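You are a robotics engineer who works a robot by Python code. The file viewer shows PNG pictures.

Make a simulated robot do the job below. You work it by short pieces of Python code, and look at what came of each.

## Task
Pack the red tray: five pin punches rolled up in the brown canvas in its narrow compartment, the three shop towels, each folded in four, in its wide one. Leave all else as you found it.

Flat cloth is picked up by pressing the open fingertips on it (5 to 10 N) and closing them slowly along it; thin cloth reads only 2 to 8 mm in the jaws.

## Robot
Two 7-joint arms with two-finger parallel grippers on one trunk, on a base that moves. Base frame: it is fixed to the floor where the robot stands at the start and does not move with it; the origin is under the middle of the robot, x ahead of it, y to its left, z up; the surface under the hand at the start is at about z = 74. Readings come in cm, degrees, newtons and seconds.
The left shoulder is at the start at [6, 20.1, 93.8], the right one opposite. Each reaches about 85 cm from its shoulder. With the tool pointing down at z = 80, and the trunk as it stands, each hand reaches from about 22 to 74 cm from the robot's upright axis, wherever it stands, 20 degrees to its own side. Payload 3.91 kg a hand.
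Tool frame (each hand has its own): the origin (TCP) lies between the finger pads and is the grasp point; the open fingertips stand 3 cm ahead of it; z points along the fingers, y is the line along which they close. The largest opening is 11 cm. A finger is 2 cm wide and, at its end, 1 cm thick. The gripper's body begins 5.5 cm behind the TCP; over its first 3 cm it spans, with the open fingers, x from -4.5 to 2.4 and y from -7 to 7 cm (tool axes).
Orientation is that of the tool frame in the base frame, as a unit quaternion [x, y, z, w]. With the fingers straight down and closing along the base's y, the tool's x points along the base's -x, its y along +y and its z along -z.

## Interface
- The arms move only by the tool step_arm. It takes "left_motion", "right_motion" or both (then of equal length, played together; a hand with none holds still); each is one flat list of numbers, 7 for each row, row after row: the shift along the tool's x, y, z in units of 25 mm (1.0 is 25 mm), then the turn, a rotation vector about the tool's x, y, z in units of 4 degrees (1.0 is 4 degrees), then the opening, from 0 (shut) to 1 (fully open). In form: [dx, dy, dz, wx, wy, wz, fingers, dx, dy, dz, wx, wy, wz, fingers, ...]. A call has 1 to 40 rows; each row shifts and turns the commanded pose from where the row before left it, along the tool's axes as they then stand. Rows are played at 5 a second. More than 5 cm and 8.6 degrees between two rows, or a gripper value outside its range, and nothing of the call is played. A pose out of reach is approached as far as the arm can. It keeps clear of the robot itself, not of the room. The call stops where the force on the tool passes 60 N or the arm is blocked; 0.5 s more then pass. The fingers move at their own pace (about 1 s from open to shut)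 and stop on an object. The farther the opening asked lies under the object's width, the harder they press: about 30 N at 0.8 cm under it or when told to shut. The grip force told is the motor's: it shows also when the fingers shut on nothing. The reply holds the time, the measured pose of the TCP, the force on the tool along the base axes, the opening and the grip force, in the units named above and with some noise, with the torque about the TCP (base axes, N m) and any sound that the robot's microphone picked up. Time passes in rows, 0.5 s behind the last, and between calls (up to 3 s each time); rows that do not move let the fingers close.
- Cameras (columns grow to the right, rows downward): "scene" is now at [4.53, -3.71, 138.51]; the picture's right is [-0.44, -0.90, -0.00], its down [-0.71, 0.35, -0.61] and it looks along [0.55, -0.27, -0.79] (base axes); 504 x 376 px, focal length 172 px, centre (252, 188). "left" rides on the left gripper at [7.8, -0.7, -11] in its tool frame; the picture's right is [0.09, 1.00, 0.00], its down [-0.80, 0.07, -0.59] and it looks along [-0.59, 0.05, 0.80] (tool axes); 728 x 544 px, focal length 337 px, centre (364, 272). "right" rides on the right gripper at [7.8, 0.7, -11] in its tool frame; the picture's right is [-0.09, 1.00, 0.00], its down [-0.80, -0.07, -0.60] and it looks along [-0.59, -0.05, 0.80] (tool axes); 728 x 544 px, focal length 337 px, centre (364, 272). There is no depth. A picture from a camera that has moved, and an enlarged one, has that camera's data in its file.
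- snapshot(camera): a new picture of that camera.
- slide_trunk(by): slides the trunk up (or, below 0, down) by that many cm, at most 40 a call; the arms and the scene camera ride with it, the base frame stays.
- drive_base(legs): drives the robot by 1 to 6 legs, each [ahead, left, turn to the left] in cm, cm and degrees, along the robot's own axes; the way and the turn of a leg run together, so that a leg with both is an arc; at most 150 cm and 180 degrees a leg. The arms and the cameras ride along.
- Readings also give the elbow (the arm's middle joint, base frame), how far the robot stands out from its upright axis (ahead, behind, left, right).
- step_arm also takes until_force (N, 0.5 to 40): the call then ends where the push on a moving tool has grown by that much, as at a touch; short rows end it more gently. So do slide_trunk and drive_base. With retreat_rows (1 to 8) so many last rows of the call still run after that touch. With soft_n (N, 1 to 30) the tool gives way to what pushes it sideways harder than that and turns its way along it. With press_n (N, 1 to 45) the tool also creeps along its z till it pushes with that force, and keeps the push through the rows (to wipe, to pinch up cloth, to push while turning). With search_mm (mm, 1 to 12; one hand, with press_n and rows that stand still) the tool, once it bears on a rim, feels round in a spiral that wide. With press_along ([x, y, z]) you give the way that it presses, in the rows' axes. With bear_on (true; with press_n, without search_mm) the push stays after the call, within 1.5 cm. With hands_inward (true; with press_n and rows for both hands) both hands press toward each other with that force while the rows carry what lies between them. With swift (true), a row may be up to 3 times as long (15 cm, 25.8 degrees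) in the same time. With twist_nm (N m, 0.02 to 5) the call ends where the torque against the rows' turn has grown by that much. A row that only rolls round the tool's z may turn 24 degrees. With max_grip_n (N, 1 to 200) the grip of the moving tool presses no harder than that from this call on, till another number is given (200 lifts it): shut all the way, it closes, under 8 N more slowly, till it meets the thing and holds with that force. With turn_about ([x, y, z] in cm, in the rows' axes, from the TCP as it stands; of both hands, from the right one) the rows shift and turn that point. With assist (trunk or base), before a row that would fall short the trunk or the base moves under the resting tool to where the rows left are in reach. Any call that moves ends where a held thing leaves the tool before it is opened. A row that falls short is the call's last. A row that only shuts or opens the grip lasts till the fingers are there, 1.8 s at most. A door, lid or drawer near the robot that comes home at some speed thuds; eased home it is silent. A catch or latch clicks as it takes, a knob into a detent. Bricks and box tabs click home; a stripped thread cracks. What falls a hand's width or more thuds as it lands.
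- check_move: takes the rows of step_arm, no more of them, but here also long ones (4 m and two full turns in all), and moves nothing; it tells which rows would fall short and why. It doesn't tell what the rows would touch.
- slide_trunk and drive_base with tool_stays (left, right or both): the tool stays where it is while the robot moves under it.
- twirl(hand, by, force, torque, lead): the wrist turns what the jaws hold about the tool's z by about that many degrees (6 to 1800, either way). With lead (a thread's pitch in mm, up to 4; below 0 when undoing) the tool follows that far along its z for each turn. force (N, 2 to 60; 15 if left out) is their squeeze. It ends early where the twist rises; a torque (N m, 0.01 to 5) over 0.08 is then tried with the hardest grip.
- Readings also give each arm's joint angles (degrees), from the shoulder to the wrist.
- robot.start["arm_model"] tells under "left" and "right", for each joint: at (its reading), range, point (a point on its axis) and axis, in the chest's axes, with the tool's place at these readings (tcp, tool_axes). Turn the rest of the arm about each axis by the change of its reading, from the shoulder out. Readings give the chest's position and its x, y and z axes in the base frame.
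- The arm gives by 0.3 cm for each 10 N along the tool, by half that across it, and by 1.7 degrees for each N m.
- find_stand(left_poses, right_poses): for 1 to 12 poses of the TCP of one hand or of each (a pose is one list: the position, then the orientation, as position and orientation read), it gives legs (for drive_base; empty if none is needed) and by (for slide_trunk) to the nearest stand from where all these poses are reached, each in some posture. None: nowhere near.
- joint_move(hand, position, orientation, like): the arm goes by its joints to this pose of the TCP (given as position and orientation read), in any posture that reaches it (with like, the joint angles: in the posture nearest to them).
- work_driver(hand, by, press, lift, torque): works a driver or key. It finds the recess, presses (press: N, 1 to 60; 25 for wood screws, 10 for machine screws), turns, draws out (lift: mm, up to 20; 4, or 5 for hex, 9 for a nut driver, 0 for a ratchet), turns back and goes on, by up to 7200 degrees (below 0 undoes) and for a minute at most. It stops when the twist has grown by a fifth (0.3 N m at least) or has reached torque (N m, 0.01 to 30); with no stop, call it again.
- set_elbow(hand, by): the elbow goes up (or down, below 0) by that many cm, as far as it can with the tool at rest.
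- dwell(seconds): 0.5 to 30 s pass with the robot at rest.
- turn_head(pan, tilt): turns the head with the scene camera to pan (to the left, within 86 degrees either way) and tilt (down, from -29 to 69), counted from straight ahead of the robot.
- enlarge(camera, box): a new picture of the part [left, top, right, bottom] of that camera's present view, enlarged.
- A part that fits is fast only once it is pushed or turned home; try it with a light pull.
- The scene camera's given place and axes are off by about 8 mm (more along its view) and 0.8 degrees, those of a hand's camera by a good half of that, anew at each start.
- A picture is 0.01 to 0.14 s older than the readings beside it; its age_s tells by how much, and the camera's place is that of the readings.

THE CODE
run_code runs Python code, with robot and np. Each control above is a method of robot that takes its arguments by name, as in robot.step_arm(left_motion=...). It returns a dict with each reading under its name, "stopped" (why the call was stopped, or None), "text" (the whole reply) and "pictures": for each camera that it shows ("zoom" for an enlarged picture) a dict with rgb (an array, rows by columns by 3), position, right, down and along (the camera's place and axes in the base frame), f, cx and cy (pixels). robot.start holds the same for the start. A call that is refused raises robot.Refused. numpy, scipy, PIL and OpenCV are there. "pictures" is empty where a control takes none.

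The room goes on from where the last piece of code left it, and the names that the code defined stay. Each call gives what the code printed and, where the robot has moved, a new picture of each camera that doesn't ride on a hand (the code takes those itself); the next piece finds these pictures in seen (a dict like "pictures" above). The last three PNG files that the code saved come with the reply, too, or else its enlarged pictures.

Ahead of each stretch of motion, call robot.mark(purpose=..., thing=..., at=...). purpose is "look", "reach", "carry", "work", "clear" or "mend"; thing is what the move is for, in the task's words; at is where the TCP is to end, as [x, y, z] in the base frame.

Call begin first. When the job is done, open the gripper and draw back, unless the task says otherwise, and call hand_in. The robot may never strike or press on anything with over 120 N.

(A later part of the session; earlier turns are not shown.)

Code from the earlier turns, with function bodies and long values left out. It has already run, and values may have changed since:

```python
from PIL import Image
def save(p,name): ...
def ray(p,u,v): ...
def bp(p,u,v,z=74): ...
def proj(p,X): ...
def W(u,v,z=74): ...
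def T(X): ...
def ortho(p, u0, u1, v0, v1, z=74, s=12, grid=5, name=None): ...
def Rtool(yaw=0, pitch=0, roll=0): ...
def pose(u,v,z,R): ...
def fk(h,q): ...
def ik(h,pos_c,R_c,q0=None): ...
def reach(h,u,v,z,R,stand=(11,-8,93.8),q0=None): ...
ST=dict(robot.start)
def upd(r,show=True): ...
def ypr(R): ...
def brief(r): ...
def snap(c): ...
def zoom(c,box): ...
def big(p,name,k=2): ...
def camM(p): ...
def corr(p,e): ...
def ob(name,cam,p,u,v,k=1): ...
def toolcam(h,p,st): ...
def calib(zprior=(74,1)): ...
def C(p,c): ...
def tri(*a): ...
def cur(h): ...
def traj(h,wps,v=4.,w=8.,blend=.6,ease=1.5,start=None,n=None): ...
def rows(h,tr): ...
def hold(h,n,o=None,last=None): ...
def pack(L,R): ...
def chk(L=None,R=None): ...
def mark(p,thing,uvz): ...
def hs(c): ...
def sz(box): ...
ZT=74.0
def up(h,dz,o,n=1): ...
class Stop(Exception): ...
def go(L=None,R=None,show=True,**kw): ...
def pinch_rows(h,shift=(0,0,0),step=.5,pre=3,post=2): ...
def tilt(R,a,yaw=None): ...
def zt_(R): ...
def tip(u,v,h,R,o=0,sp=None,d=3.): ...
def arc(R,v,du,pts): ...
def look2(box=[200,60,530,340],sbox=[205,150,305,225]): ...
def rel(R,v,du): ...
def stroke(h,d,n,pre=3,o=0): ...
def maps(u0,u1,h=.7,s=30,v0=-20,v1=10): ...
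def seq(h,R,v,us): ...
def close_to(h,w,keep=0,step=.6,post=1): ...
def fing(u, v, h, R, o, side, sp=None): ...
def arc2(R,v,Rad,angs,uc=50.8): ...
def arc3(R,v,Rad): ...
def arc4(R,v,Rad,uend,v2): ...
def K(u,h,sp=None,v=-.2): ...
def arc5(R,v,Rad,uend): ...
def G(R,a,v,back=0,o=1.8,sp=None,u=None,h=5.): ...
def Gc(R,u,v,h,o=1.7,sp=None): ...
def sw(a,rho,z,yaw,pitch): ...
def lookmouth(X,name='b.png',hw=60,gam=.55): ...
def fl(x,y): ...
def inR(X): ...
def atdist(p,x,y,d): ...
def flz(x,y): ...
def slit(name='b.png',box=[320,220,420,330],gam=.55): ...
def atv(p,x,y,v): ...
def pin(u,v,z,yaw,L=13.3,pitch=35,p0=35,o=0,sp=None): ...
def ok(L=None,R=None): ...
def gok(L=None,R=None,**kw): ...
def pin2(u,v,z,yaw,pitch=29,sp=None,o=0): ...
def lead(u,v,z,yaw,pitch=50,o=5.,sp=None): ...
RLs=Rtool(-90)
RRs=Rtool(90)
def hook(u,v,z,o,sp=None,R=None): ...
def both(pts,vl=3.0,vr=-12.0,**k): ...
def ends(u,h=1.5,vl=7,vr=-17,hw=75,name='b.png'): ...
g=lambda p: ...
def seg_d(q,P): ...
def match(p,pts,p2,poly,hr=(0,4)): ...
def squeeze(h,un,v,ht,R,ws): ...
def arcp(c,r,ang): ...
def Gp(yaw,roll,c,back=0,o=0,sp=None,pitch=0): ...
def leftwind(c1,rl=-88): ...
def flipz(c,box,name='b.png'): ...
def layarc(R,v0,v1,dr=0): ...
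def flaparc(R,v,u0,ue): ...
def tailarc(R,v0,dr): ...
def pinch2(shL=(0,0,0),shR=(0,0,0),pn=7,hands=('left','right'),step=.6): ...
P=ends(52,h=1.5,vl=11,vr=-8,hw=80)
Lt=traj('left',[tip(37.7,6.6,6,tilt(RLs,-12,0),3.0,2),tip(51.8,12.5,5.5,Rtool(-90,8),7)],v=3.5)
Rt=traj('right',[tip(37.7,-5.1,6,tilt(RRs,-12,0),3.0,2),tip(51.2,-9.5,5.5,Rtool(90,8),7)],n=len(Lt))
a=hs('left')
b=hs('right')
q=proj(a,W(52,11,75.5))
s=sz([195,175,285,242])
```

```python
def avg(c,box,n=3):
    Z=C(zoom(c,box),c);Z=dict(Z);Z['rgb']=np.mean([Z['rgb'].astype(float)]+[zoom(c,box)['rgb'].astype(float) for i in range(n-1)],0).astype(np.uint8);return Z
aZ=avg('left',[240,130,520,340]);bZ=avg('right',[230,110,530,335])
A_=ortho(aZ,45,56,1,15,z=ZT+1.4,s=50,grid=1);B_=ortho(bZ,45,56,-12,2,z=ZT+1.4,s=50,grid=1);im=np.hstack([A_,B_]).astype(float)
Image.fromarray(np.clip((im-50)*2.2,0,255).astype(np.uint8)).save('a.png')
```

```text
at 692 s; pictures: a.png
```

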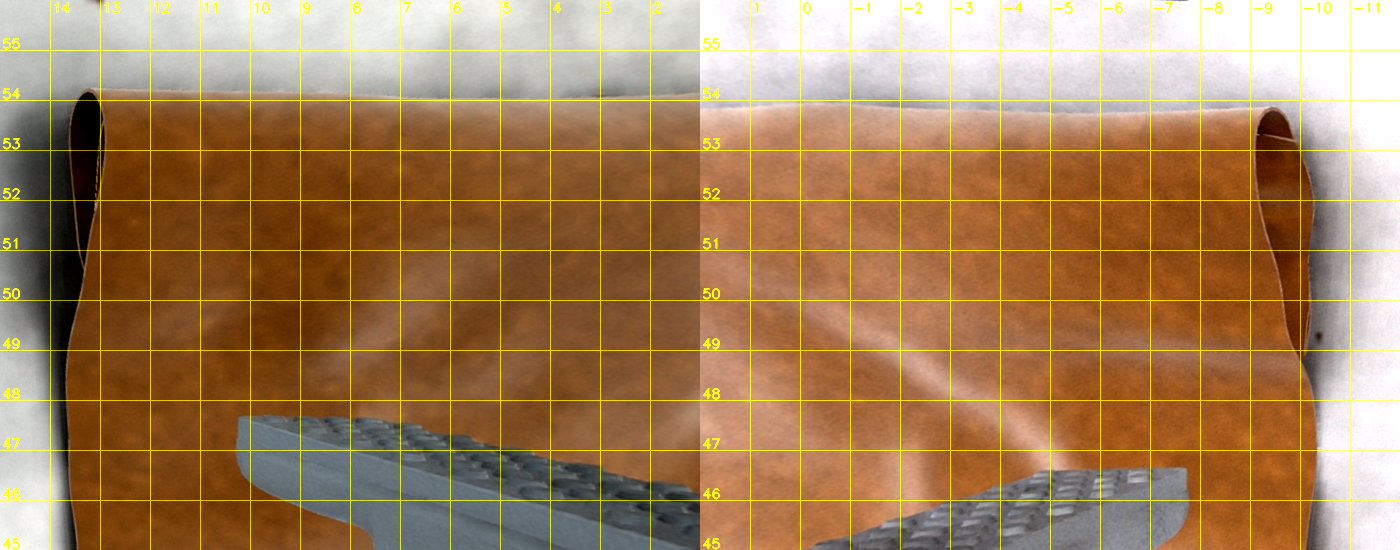

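```python
Lt=traj('left',[tip(51.7,11.7,3.0,RLs,6.5),tip(51.7,11.7,0.3,RLs,6.5,1)],v=2);Rt=traj('right',[tip(51.3,-8.1,3.0,RRs,6.5),tip(51.3,-8.1,0.3,RRs,6.5,1)],n=len(Lt))
r=gok(Lt,Rt,until_force=7,show=False);print(cur('left')[0],cur('right')[0],r['stopped'])
assert not r['stopped']
mark('work','canvas roll',(51.7,11.3,77.1))
r=pinch2((0,-.4,0),(0,.4,0),pn=4,step=.7)
a=hs('left');b=hs('right');Image.fromarray(np.hstack([g(a),g(b)])).save('b.png');s=sz([195,175,285,242]);big(s,'z.png',1.5);brief(r)
```

```text
[51.7016195  11.72562326 77.24      ] [51.36596221 -8.0780212  77.25      ] None
{'left': (0.6, 3.2, array([51.71, 11.36, 77.38])), 'right': (0.64, 24.0, array([51.27, -7.71, 77.25]))}
t=704.6 stop=None
 left: uvz=[51.71 11.36 77.38] z=[ 0.    0.01 -1.  ] y=[1. 0. 0.] F=[0.9 0.6 0.3] w=0.6 g=3.2 q=[-24, 33, -25, 115, -12, 36, -77]
 right: uvz=[51.27 -7.71 77.25] z=[ 0.  0. -1.] y=[-1.   -0.01 -0.  ] F=[ 0.8  0.2 -2.2] w=0.64 g=24.0 q=[-36, 46, -8, 104, -18, 42, -45] 
  ["left joints allow a turn about the tool's z of: [130.0, -320.0]", "right joints allow a turn about the tool's z of: [280.0, -160.0]"] chest z 93.87
at 706 s; pictures: scene, b.png, z.png
```

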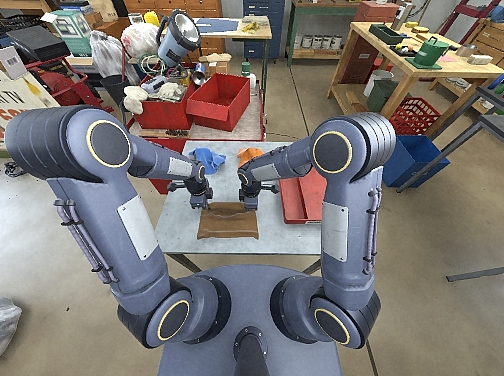

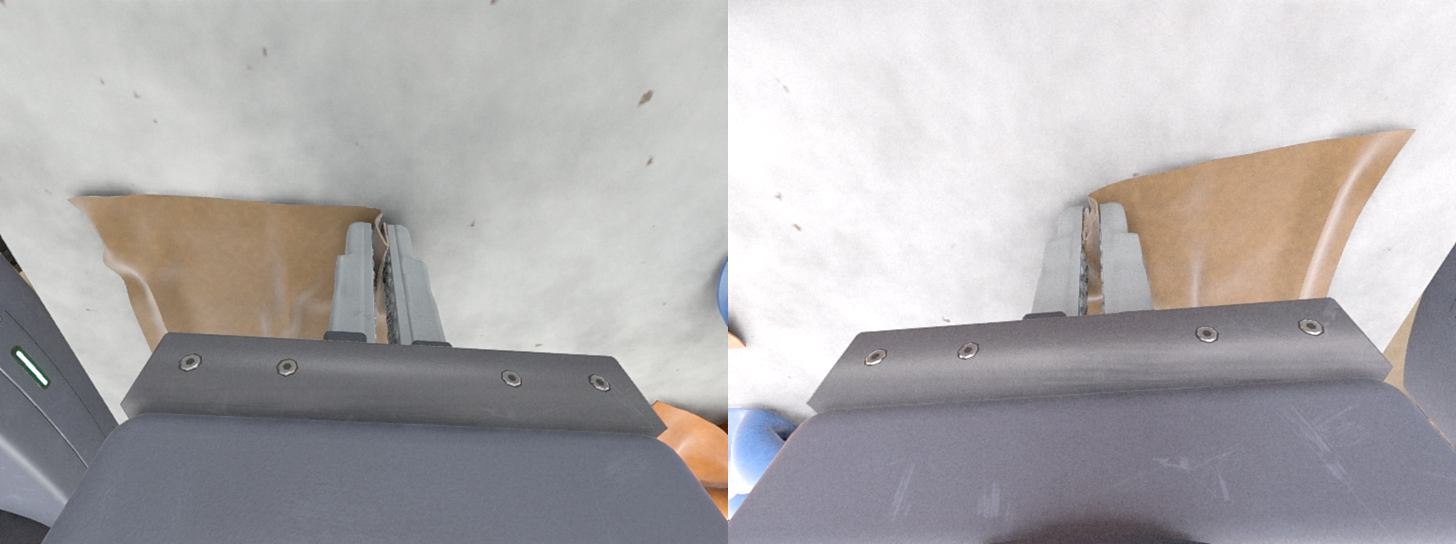

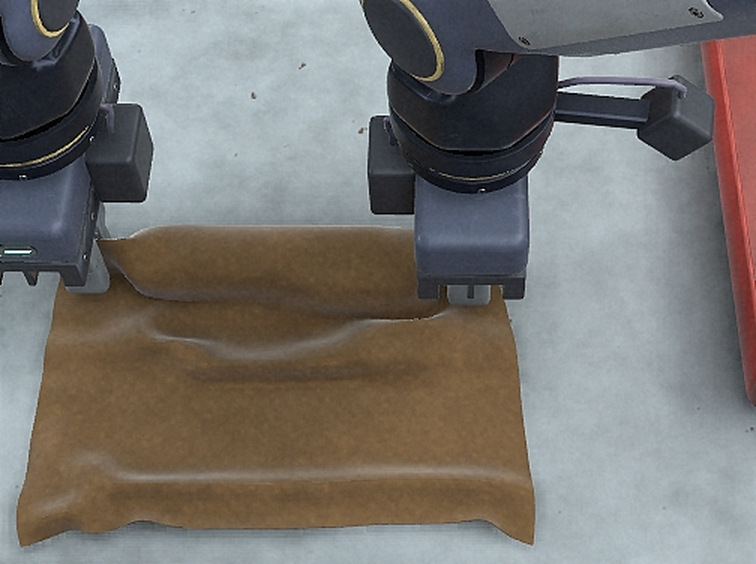

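```python
r=go(hold('left',3,0),None,max_grip_n=30)
if r['left_grip_force']<20:
    p,R=cur('left');r=go([(p,R,1.3),(p,R,0),(p,R,0),(p,R,0)],None,max_grip_n=200)
print(r['text'][:1500])
```

```text
t=708.0 stop=None
 left: uvz=[51.71 11.36 77.37] z=[ 0.    0.01 -1.  ] y=[1. 0. 0.] F=[0.9 0.6 0.1] w=0.6 g=4.0 q=[-24, 33, -25, 115, -12, 36, -77]
 right: uvz=[51.27 -7.71 77.25] z=[ 0.  0. -1.] y=[-1.   -0.01 -0.  ] F=[ 0.8  0.1 -2.2] w=0.64 g=23.9 q=[-36, 46, -8, 104, -18, 42, -45] 
  ["left joints allow a turn about the tool's z of: [130.0, -320.0]"] chest z 93.88
t=714.1 stop=None
 left: uvz=[51.71 11.34 77.36] z=[ 0.  0. -1.] y=[1. 0. 0.] F=[1.  0.4 1.1] w=0.52 g=3.9 q=[-24, 33, -25, 115, -12, 36, -77]
 right: uvz=[51.26 -7.71 77.25] z=[ 0.  0. -1.] y=[-1.   -0.01 -0.  ] F=[ 0.6  0.2 -2. ] w=0.64 g=23.6 q=[-36, 46, -8, 104, -18, 42, -45] 
  ["left joints allow a turn about the tool's z of: [130.0, -320.0]"] chest z 93.88
clock: 714.1
left_position: [51.99, -9.95, 77.36]
left_orientation: [0.834, 0.552, 0.002, 0.0]
left_contact_force: [1.1, 0.0, 1.1]
left_mean force: [1.0, 0.14, 1.04]
left_ft_torque: [0.03, 0.13, -0.01]
left_gripper_width: 0.52
left_grip_force: 3.9
left_joint angles: [-24.1, 32.8, -24.9, 115.0, -12.1, 36.0, -77.3]
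left_elbow: [36.7, 0.7, 123.2]
right_position: [44.08, -27.28, 77.25]
right_orientation: [-0.554, 0.832, 0.0, 0.001]
right_contact_force: [0.6, 0.0, -2.0]
right_mean force: [0.67, 0.0, -1.98]
right_ft_torque: [-0.08, 0.12, -0.04]
right_gripper_width: 0.64
right_grip_force: 23.6
right_joint angles: [-36.3, 45.6, -7.6, 104.4, -17.7, 41.8, -45.4]
right_elbow: [24.5, -35.1, 121.0]
left joints allow a turn about the tool's z of: [130.0, -320.0]
trunk travel left (down, up): [-38.3, 20.7]
robot x, y, heading: [6.76, -11.63, -23.1]
stands out: [46.0, 29.0, 29.0, 30.0]
chest position: [7.03, -11.51, 93.88]
chest axes: [[0.9202, -0.3914, -0.0019], [0.3914, 0.9202, -0.0004], [0.0019, -0.0004, 1.0]]
head pan, tilt: [0.1, 55.0]
at 714 s; pictures: scene
```

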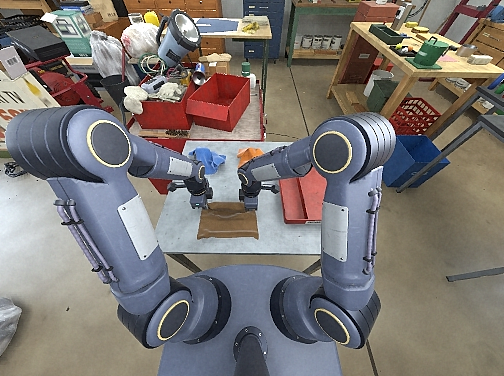

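```python
p,R=cur('left');r=go([(p,R,.85)],None)
r=go([(p,R,0),(p,R,0)],None)
```

```text
t=714.8 stop=None
 left: uvz=[51.68 11.37 77.39] z=[-0.  0. -1.] y=[ 1.  0. -0.] F=[0.8 0.1 0.6] w=0.84 g=0.2 q=[-24, 33, -25, 115, -12, 36, -77]
 right: uvz=[51.26 -7.71 77.25] z=[ 0.  0. -1.] y=[-1.   -0.01 -0.  ] F=[ 0.5  0.3 -2. ] w=0.64 g=23.4 q=[-36, 46, -8, 104, -18, 42, -45] 
  ["left joints allow a turn about the tool's z of: [130.0, -320.0]"] chest z 93.88
t=715.6 stop=None
 left: uvz=[51.76 11.31 77.43] z=[-0.  0. -1.] y=[ 1.  0. -0.] F=[0.4 0.7 1. ] w=0.4 g=21.7 q=[-24, 33, -25, 115, -12, 36, -77]
 right: uvz=[51.26 -7.71 77.25] z=[ 0.  0. -1.] y=[-1.   -0.01 -0.  ] F=[ 0.5  0.4 -2. ] w=0.64 g=24.2 q=[-36, 46, -8, 104, -18, 42, -45] 
  ["left joints allow a turn about the tool's z of: [130.0, -320.0]"] chest z 93.88
at 716 s; pictures: scene
```

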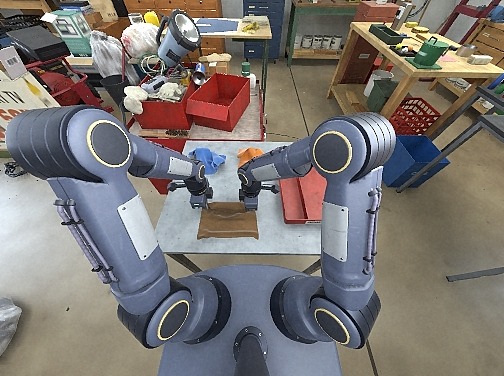

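```python
def ham(u,h,a=0,vl=11.3,vr=-7.7): return tip(u+.2,vl,h,tilt(RLs,a,0),0),tip(u-.2,vr,h,tilt(RRs,a,0),0)
mark('work','canvas roll',(51.5,11.3,81))
l,r_=ham(51.2,4.0);Lt=traj('left',[l],v=.7);Rt=traj('right',[r_],n=len(Lt))
r=gok(Lt+[Lt[-1]]*3,Rt+[Rt[-1]]*3)
print(r['left_mean force'],r['right_mean force'])
a=hs('left');b=hs('right');Image.fromarray(np.hstack([g(a),g(b)])).save('b.png');s=sz([195,175,285,242]);big(s,'z.png',1.5)
```

```text
t=717.7 stop=None
 left: uvz=[51.36 11.31 80.94] z=[ 0.  0. -1.] y=[1. 0. 0.] F=[ 0.2 -0.3 -0.9] w=0.4 g=21.4 q=[-27, 27, -25, 115, -13, 42, -76]
 right: uvz=[51.05 -7.63 80.99] z=[-0.  0. -1.] y=[-1.  0.  0.] F=[ 0.4  0.7 -3.7] w=0.56 g=22.0 q=[-37, 41, -7, 103, -17, 48, -45] 
  ["left joints allow a turn about the tool's z of: [110.0, -320.0]", "right joints allow a turn about the tool's z of: [280.0, -160.0]"] chest z 93.88
[0.21, -0.24, -0.62] [0.39, 0.55, -3.6]
at 718 s; pictures: scene, b.png, z.png
```

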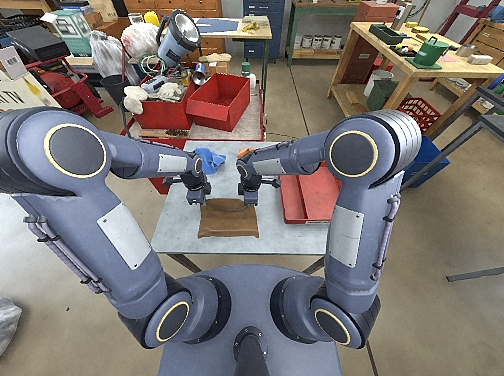

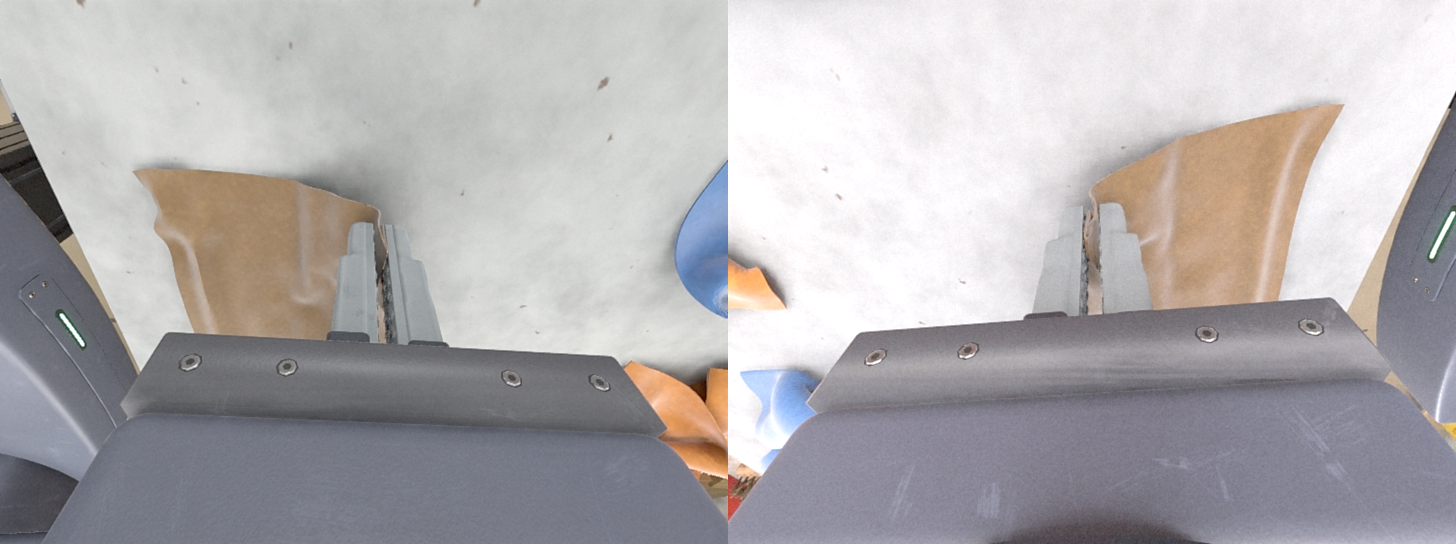

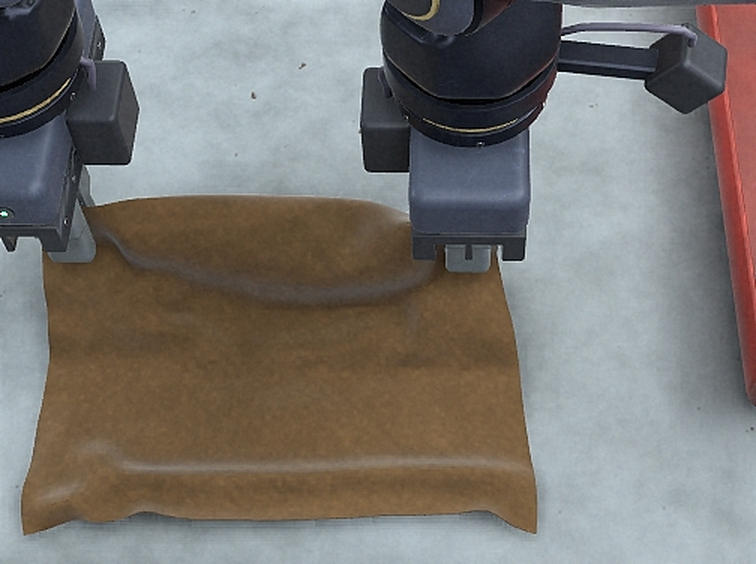

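```python
print(cur('left'),cur('right'))
```

```text
(array([51.35892002, 11.30674731, 80.94      ]), Rotation.from_matrix(array([[ 3.90749624e-01,  9.20492831e-01,  2.77127393e-03],
                            [ 9.20496830e-01, -3.90749624e-01, -5.63852271e-04],
                            [ 5.63852271e-04,  2.77127393e-03, -9.99996001e-01]]))) (array([51.05212869, -7.62502173, 80.99      ]), Rotation.from_matrix(array([[-0.39483418, -0.91875174, -0.0011003 ],
                            [-0.91875174,  0.39483218,  0.00167046],
                            [-0.0011003 ,  0.00167046, -0.999998  ]])))
at 718 s; pictures: none, as the robot has not moved
```

```python
from PIL import Image
for cam in ['scene','left','right']:
    r=robot.snapshot(camera=cam)
    p=r['pictures'][cam]
    im=Image.fromarray(g(p) if cam!='scene' else p['rgb'])
    if cam=='scene': im=im.resize((1008,752),Image.LANCZOS)
    im.save(f'/tmp/{cam}_n.png')
print(r['text'])
```

```text
taken
at 718 s; pictures: scene_n.png, left_n.png, right_n.png
```

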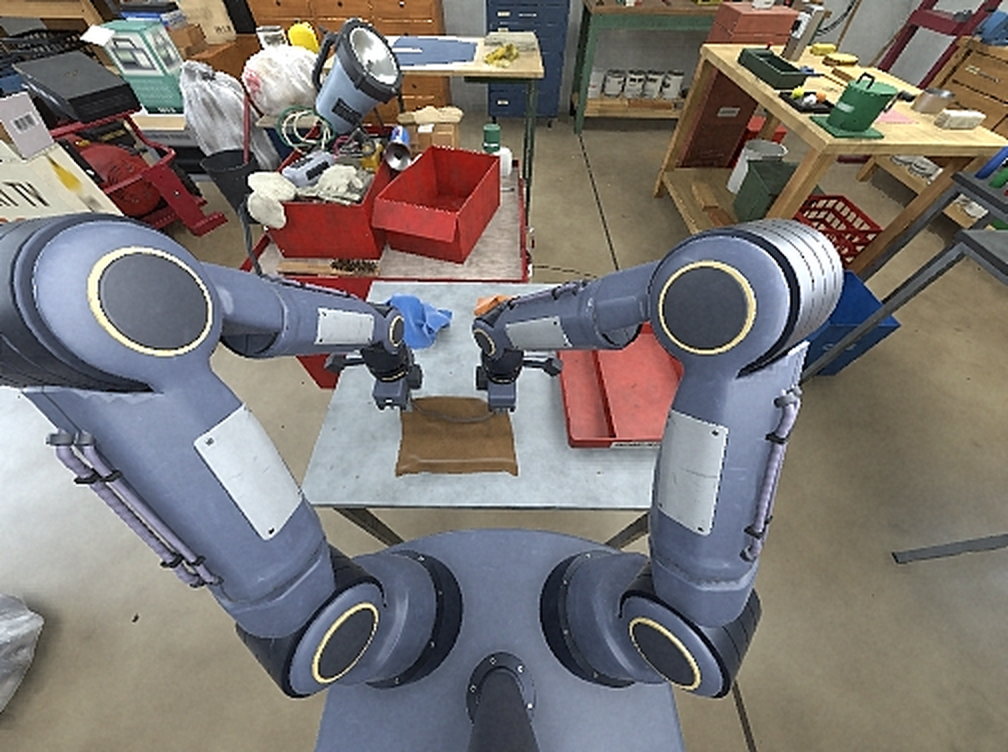

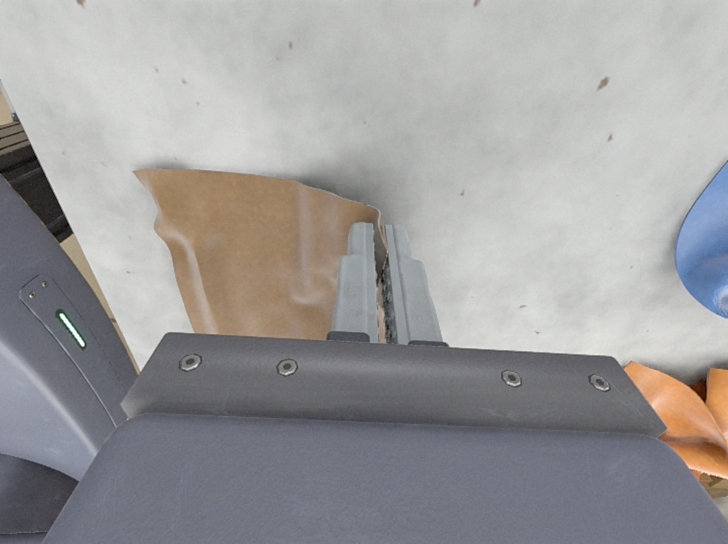

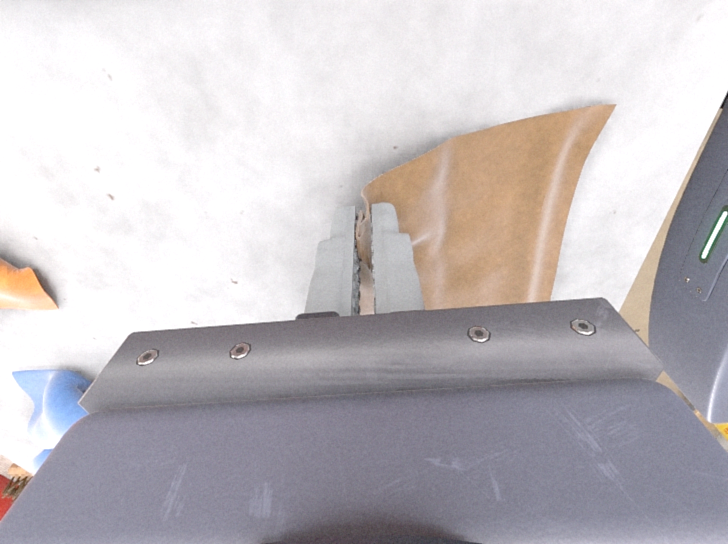

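```python
z=sz([185,175,275,243]);Image.fromarray(z['rgb']).save('/tmp/z1.png')
z=sz([255,145,365,228]);Image.fromarray(z['rgb']).save('/tmp/z2.png')
print(r['text'])
```

```text
taken
at 718 s; pictures: z1.png, z2.png
```

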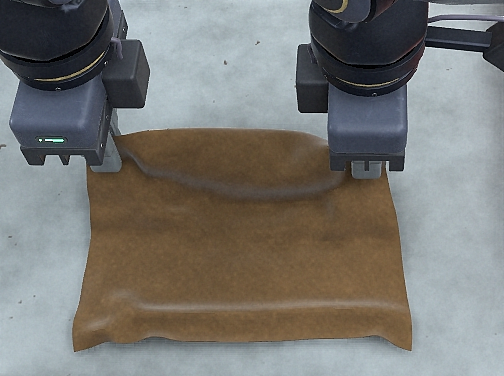

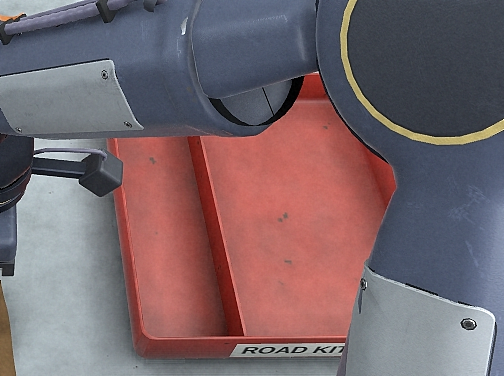

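```python
def hamtraj(pts,vl=11.3,vr=-7.7,**k):
    ws=[ham(*p,vl=vl,vr=vr) for p in pts]
    Lt=traj('left',[w[0] for w in ws],**k)
    Rt=traj('right',[w[1] for w in ws],n=len(Lt),**{x:y for x,y in k.items() if x!='n'})
    return Lt,Rt
mark('work','canvas roll',(60,11.3,93))
Lt,Rt=hamtraj([(54,10,0),(59.5,16,0)],v=1.4,ease=2.5,blend=1.5)
r=gok(Lt,Rt)
a=hs('left');b=hs('right');Image.fromarray(np.hstack([g(a),g(b)])).save('b.png');s=sz([185,150,285,225]);big(s,'z.png',1.5)
```

```text
t=721.0 stop=None
 left: uvz=[59.66 11.26 93.01] z=[ 0. -0. -1.] y=[ 1.   -0.01  0.  ] F=[ 0.5 -0.2 -0.6] w=0.4 g=21.4 q=[-26, 27, -22, 88, -11, 69, -80]
 right: uvz=[59.32 -7.8  92.99] z=[-0.  0. -1.] y=[-1.  0.  0.] F=[ 0.4  1.3 -3.6] w=0.56 g=22.6 q=[-34, 40, -5, 77, -15, 74, -54] 
  ["left joints allow a turn about the tool's z of: [100.0, -310.0]", "right joints allow a turn about the tool's z of: [270.0, -130.0]"] chest z 93.88
at 722 s; pictures: scene, b.png, z.png
```

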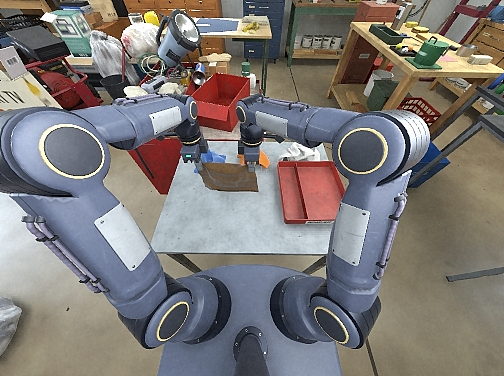

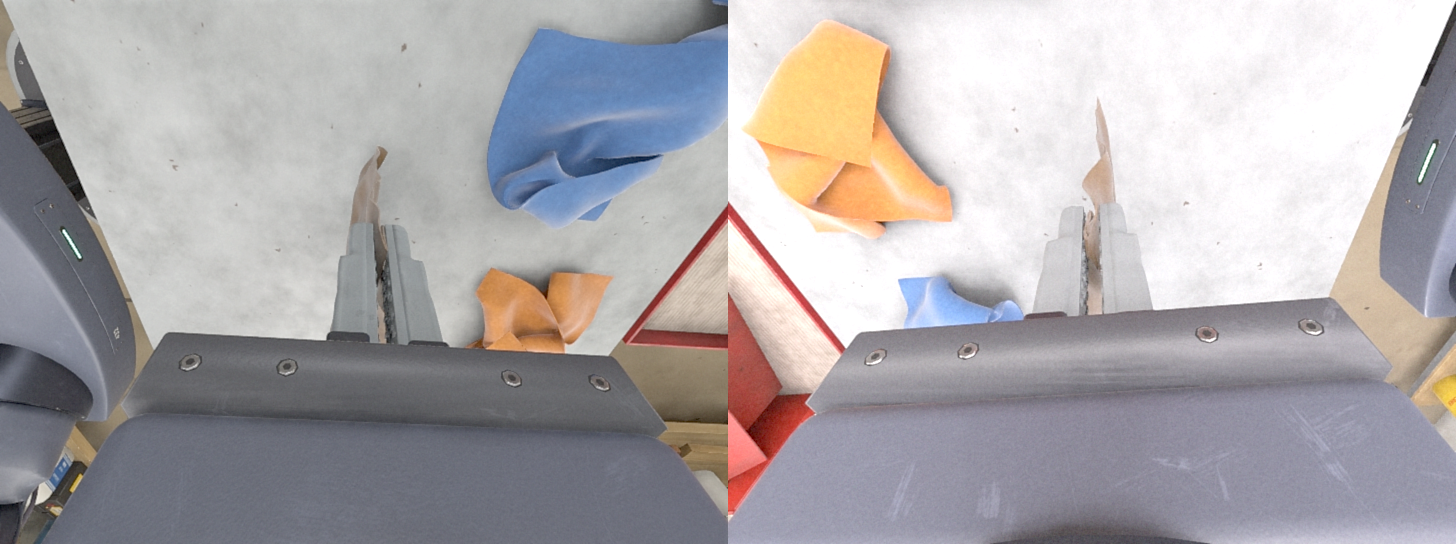

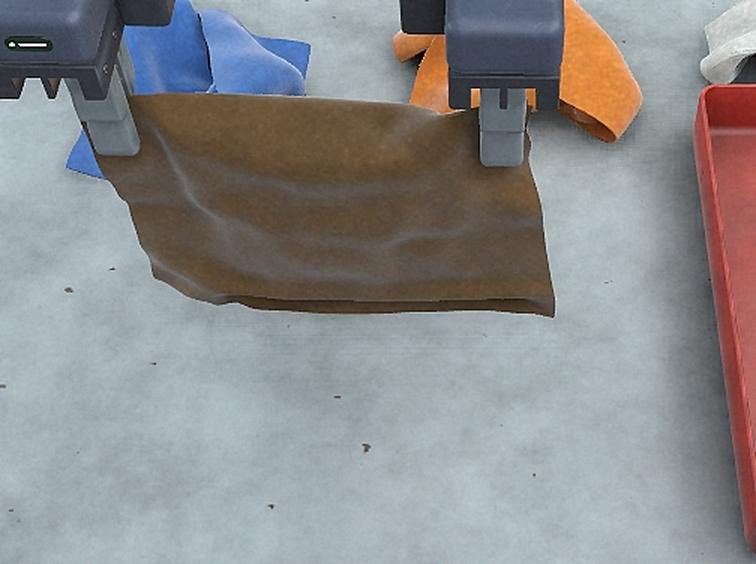

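```python
mark('work','canvas roll',(45.8,11.3,77.6))
Lt,Rt=hamtraj([(57.6,13.5,0),(52.5,9,0),(48,4.2,0),(46,1.8,0),(45.7,0.7,0)],v=1.2,ease=2.5,blend=1.0)
r=gok(Lt,Rt)
a=hs('left');b=hs('right');Image.fromarray(np.hstack([g(a),g(b)])).save('b.png');s=sz([185,175,285,250]);big(s,'z.png',1.5)
```

```text
t=726.5 stop=None
 left: uvz=[45.87 11.34 77.68] z=[ 0. -0. -1.] y=[1. 0. 0.] F=[1.2 0.6 0.7] w=0.4 g=21.3 q=[-27, 26, -26, 127, -17, 32, -72]
 right: uvz=[45.52 -7.64 77.89] z=[-0.  0. -1.] y=[-1.  0.  0.] F=[1.1 1.  2.8] w=0.6 g=22.9 q=[-42, 41, -8, 114, -18, 38, -39] 
  ["left joints allow a turn about the tool's z of: [130.0, -270.0]", "right joints allow a turn about the tool's z of: [280.0, -170.0]"] chest z 93.92
at 727 s; pictures: scene, b.png, z.png
```

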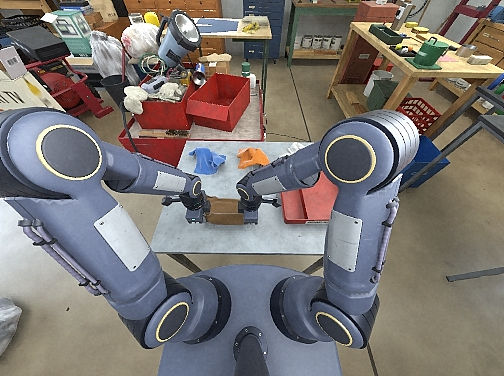

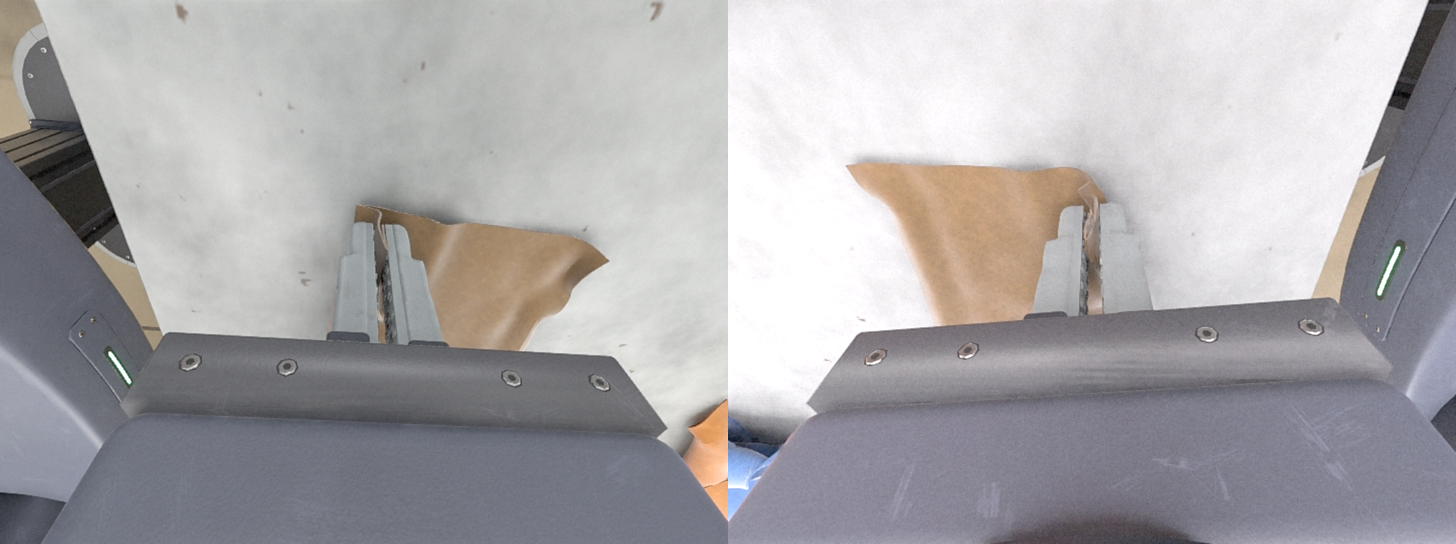

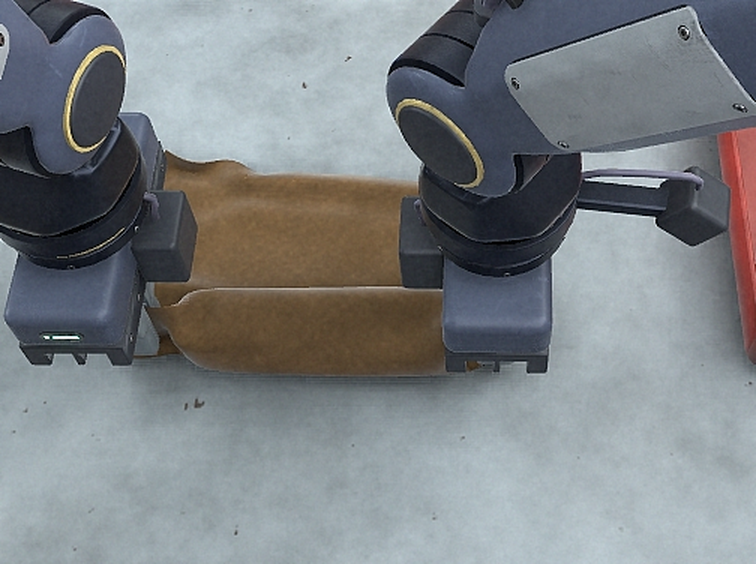

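```python
A_=ortho(a,40,62,5,18,z=ZT+.3,s=30,grid=1);B_=ortho(b,40,62,-14,-1,z=ZT+.3,s=30,grid=1);S_=ortho(s,40,62,-14,18,z=ZT+.6,s=30,grid=2)
Image.fromarray(np.hstack([A_,B_])).save('a.png');Image.fromarray(S_).save('b.png')
aZ=C(zoom('left',[330,170,630,395]),'left');bZ=C(zoom('right',[100,130,400,355]),'right')
Image.fromarray(np.hstack([g(aZ),g(bZ)])).save('c.png')
```

```text
at 727 s; pictures: a.png, b.png, c.png
```

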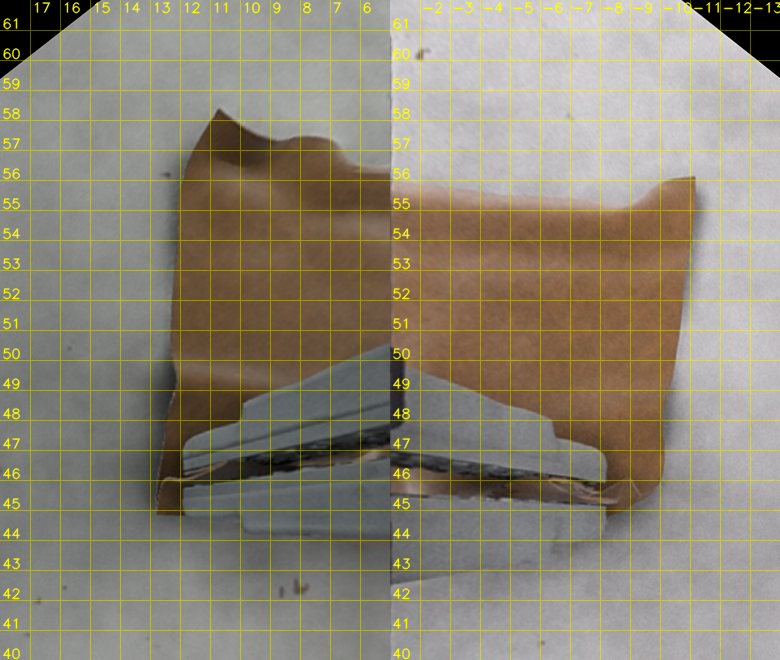

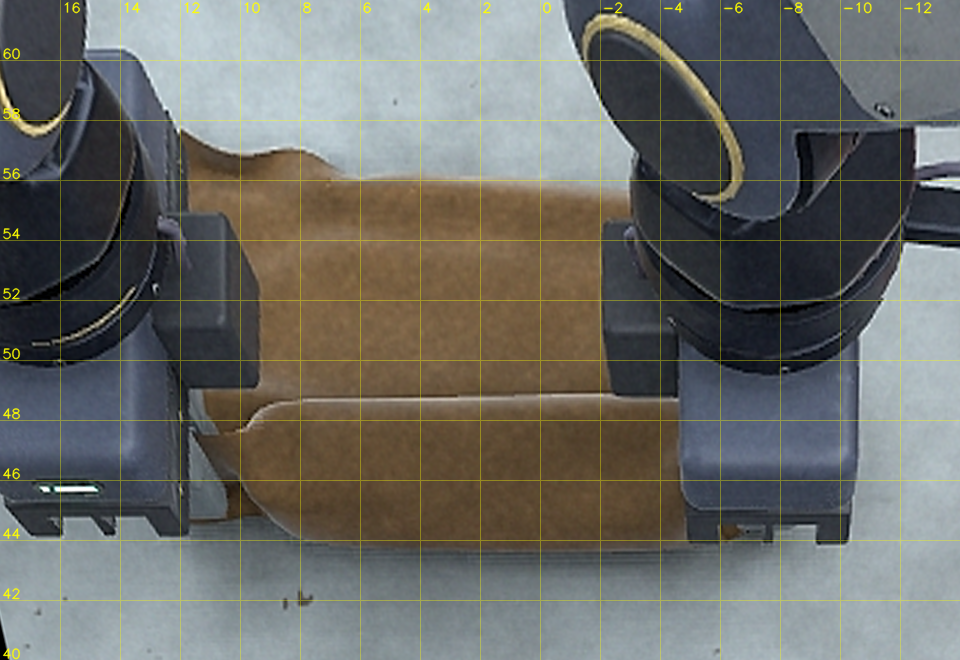

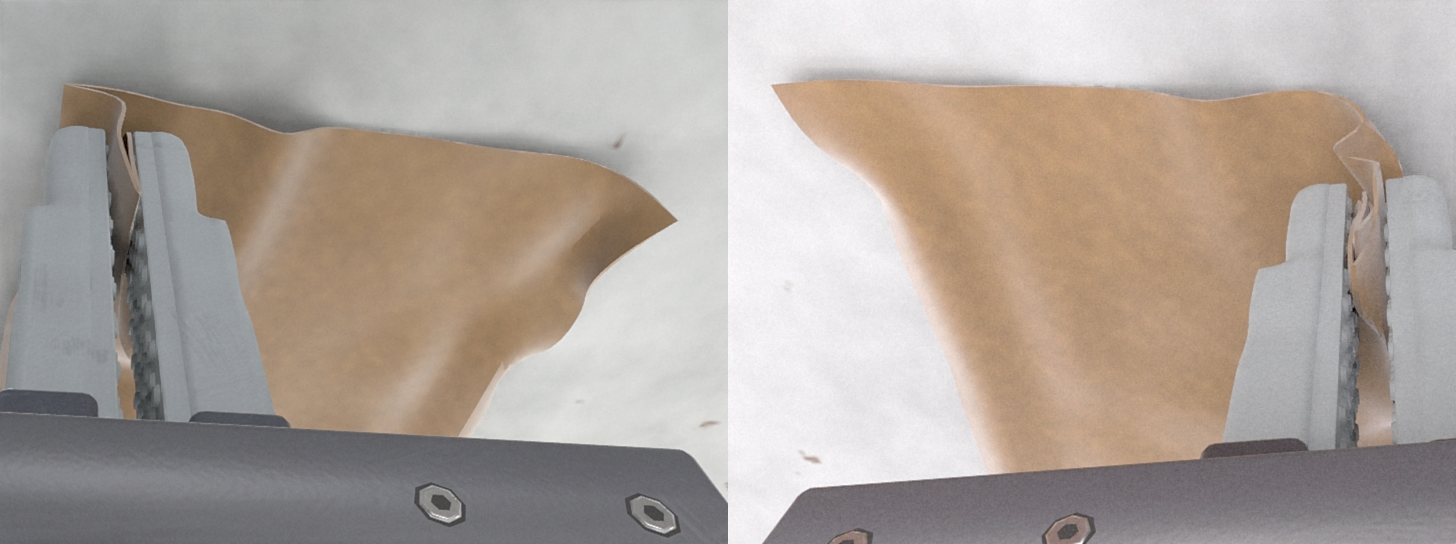

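```python
mark('reach','brown canvas',(55.3,-6,79.5))
pl,_=cur('left');pr,_=cur('right')
Lt=traj('left',[tip(pl[0],pl[1],.9,RLs,2.5,1),tip(pl[0],pl[1]+.2,1.6,RLs,4.8,1),tip(pl[0]+.5,pl[1]+.2,4.8,RLs,4.8),tip(55,6.5,4.2,RLs,2.7),tip(55.8,5.8,2.6,RLs,2.7)],v=2.2)
Rt=traj('right',[tip(pr[0],pr[1],1.0,RRs,2.5,1),tip(pr[0],pr[1]-.2,1.7,RRs,4.8,1),tip(pr[0]+.5,pr[1]-.2,4.8,RRs,4.8),tip(54,-6.2,4.2,RRs,2.7),tip(54.9,-6,2.6,RRs,2.7)],v=2.2,n=len(Lt))
r=gok(Lt,Rt)
a=hs('left');b=hs('right');Image.fromarray(np.hstack([g(a),g(b)])).save('b.png');s=sz([195,180,275,240]);big(s,'z.png',1.5)
A_=ortho(a,40,62,2,16,z=ZT+.6,s=30,grid=1);B_=ortho(b,40,62,-14,-1,z=ZT+.6,s=30,grid=1);Image.fromarray(np.hstack([A_,B_])).save('a.png')
```

```text
t=730.3 stop=None
 left: uvz=[55.82  5.7  79.57] z=[-0. -0. -1.] y=[ 1.  0. -0.] F=[ 0.4 -0.2  0.8] w=2.88 g=0.1 q=[-27, 37, -20, 104, -11, 45, -71]
 right: uvz=[54.81 -5.98 79.45] z=[ 0.   -0.01 -1.  ] y=[-1.  0. -0.] F=[ 0.3  0.7 -1.1] w=2.6 g=0.0 q=[-35, 48, -6, 95, -17, 50, -46] 
  ["left joints allow a turn about the tool's z of: [130.0, -140.0]", "right joints allow a turn about the tool's z of: [160.0, -150.0]"] chest z 93.91
at 730 s; pictures: scene, b.png, z.png, a.png
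```

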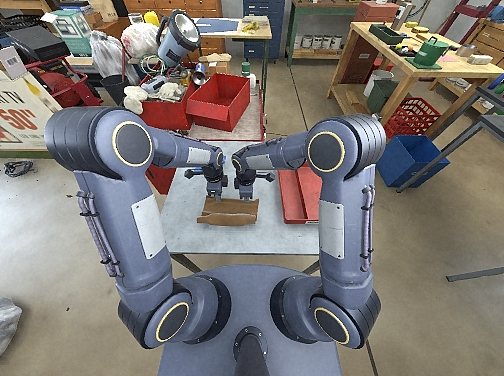

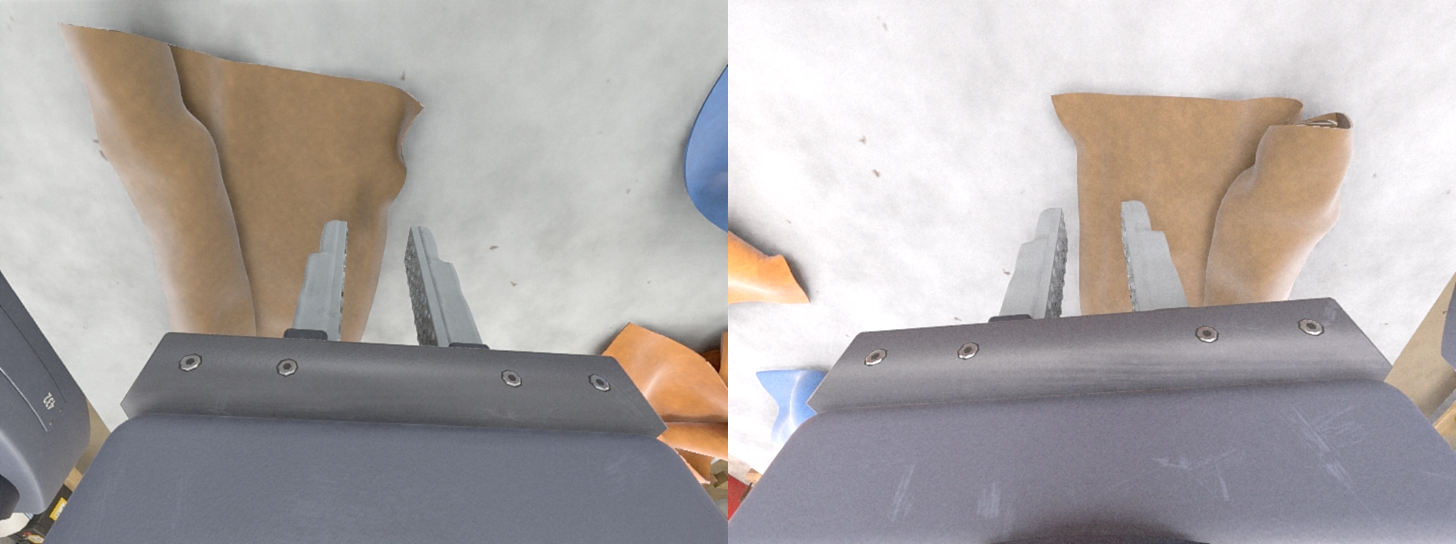

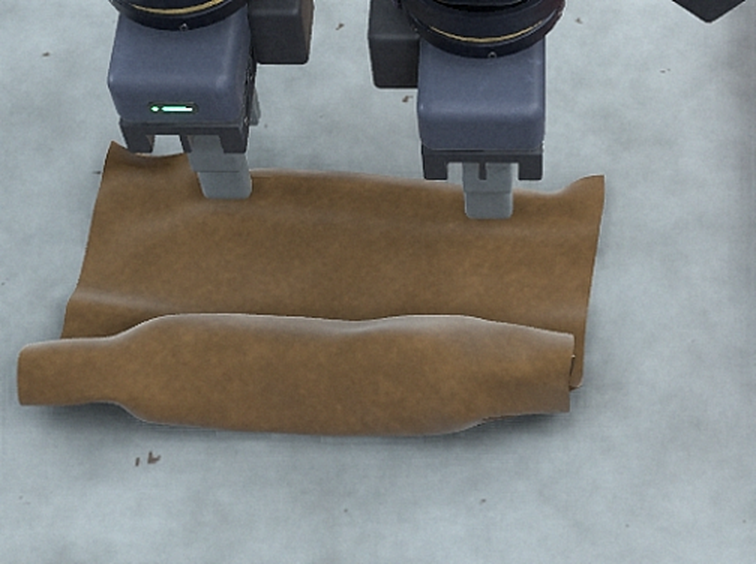

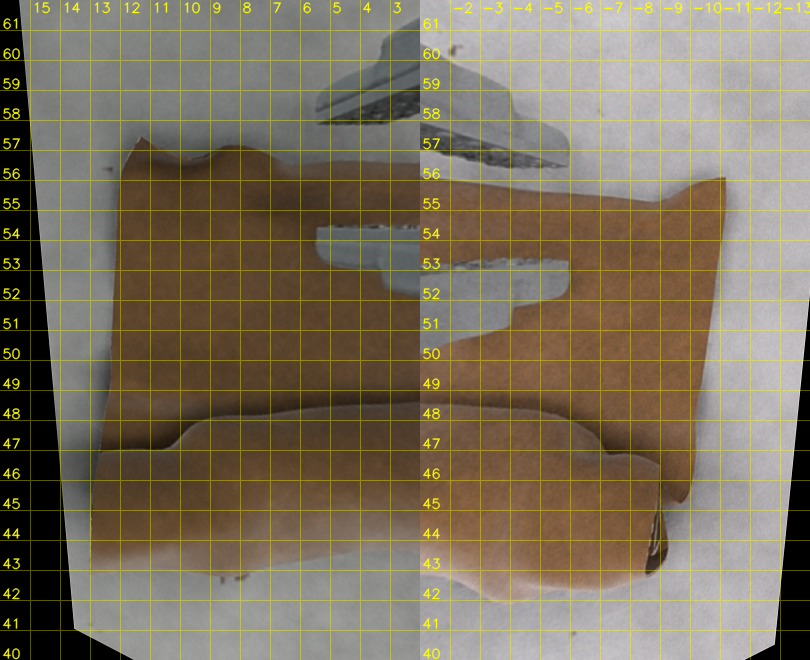

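```python
mark('reach','brown canvas',(55.2,-6,77.2))
Lt=traj('left',[tip(56.35,5.6,1.5,RLs,2.7),tip(56.35,5.6,0.25,RLs,2.7,.7)],v=1.2);Rt=traj('right',[tip(55.3,-6,1.5,RRs,2.7),tip(55.3,-6,0.25,RRs,2.7,.7)],v=1.2,n=len(Lt))
r=gok(Lt,Rt,until_force=7,show=False);print(cur('left')[0],cur('right')[0],r['stopped'])
mark('work','brown canvas',(54.4,-6,77.4))
r=pinch2((-.9,0,0),(-.9,0,0),pn=6)
a=hs('left');b=hs('right');Image.fromarray(np.hstack([g(a),g(b)])).save('b.png');s=sz([195,180,275,240]);big(s,'z.png',1.5)
```

```text
[56.37627755  5.66725945 77.24      ] [55.29460016 -6.02429195 77.19      ] None
{'left': (0.0, 17.2, array([55.42,  5.64, 77.25])), 'right': (0.6, 4.7, array([54.42, -5.96, 77.26]))}
at 735 s; pictures: scene, b.png, z.png
```

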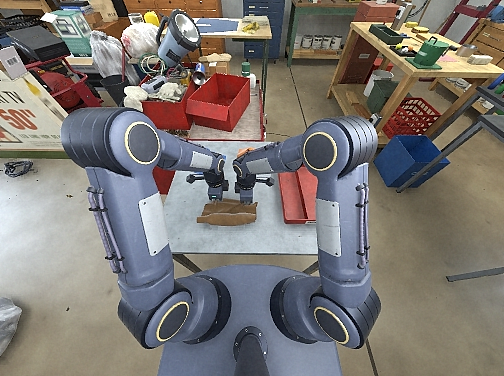

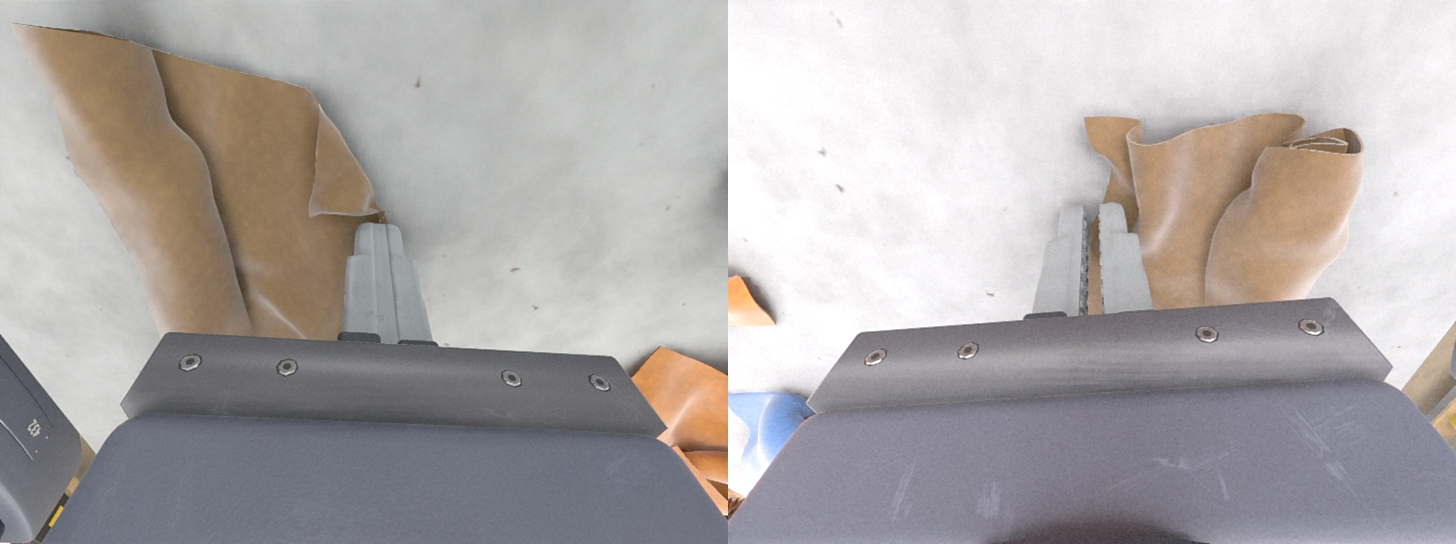

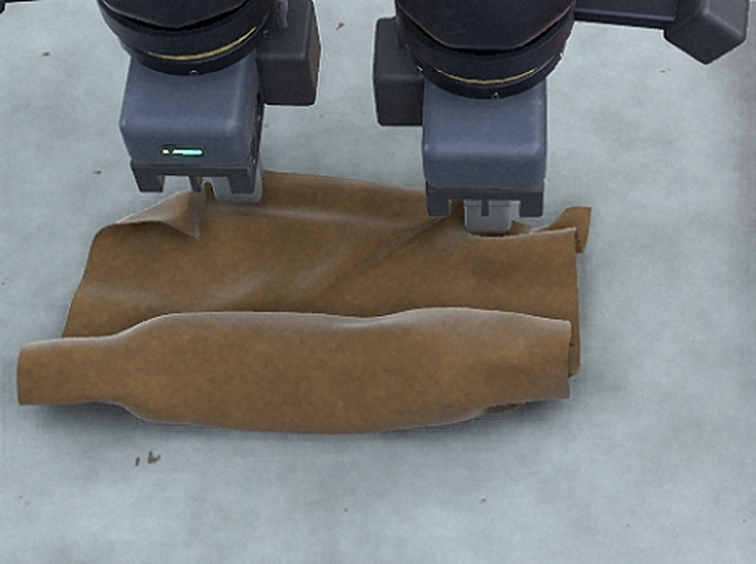

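```python
aZ=avg('left',[290,170,450,290]);bZ=avg('right',[300,170,460,290])
Image.fromarray(np.hstack([g(aZ),g(bZ)])).save('c.png')
s2=sz([210,192,250,222]);big(s2,'z.png',1.5)
r=robot.snapshot(camera='left');print(r['text']);print(ST['left_gripper_width'],ST['right_gripper_width'])
```

```text
taken
0.0 0.6
at 735 s; pictures: c.png, z.png
```

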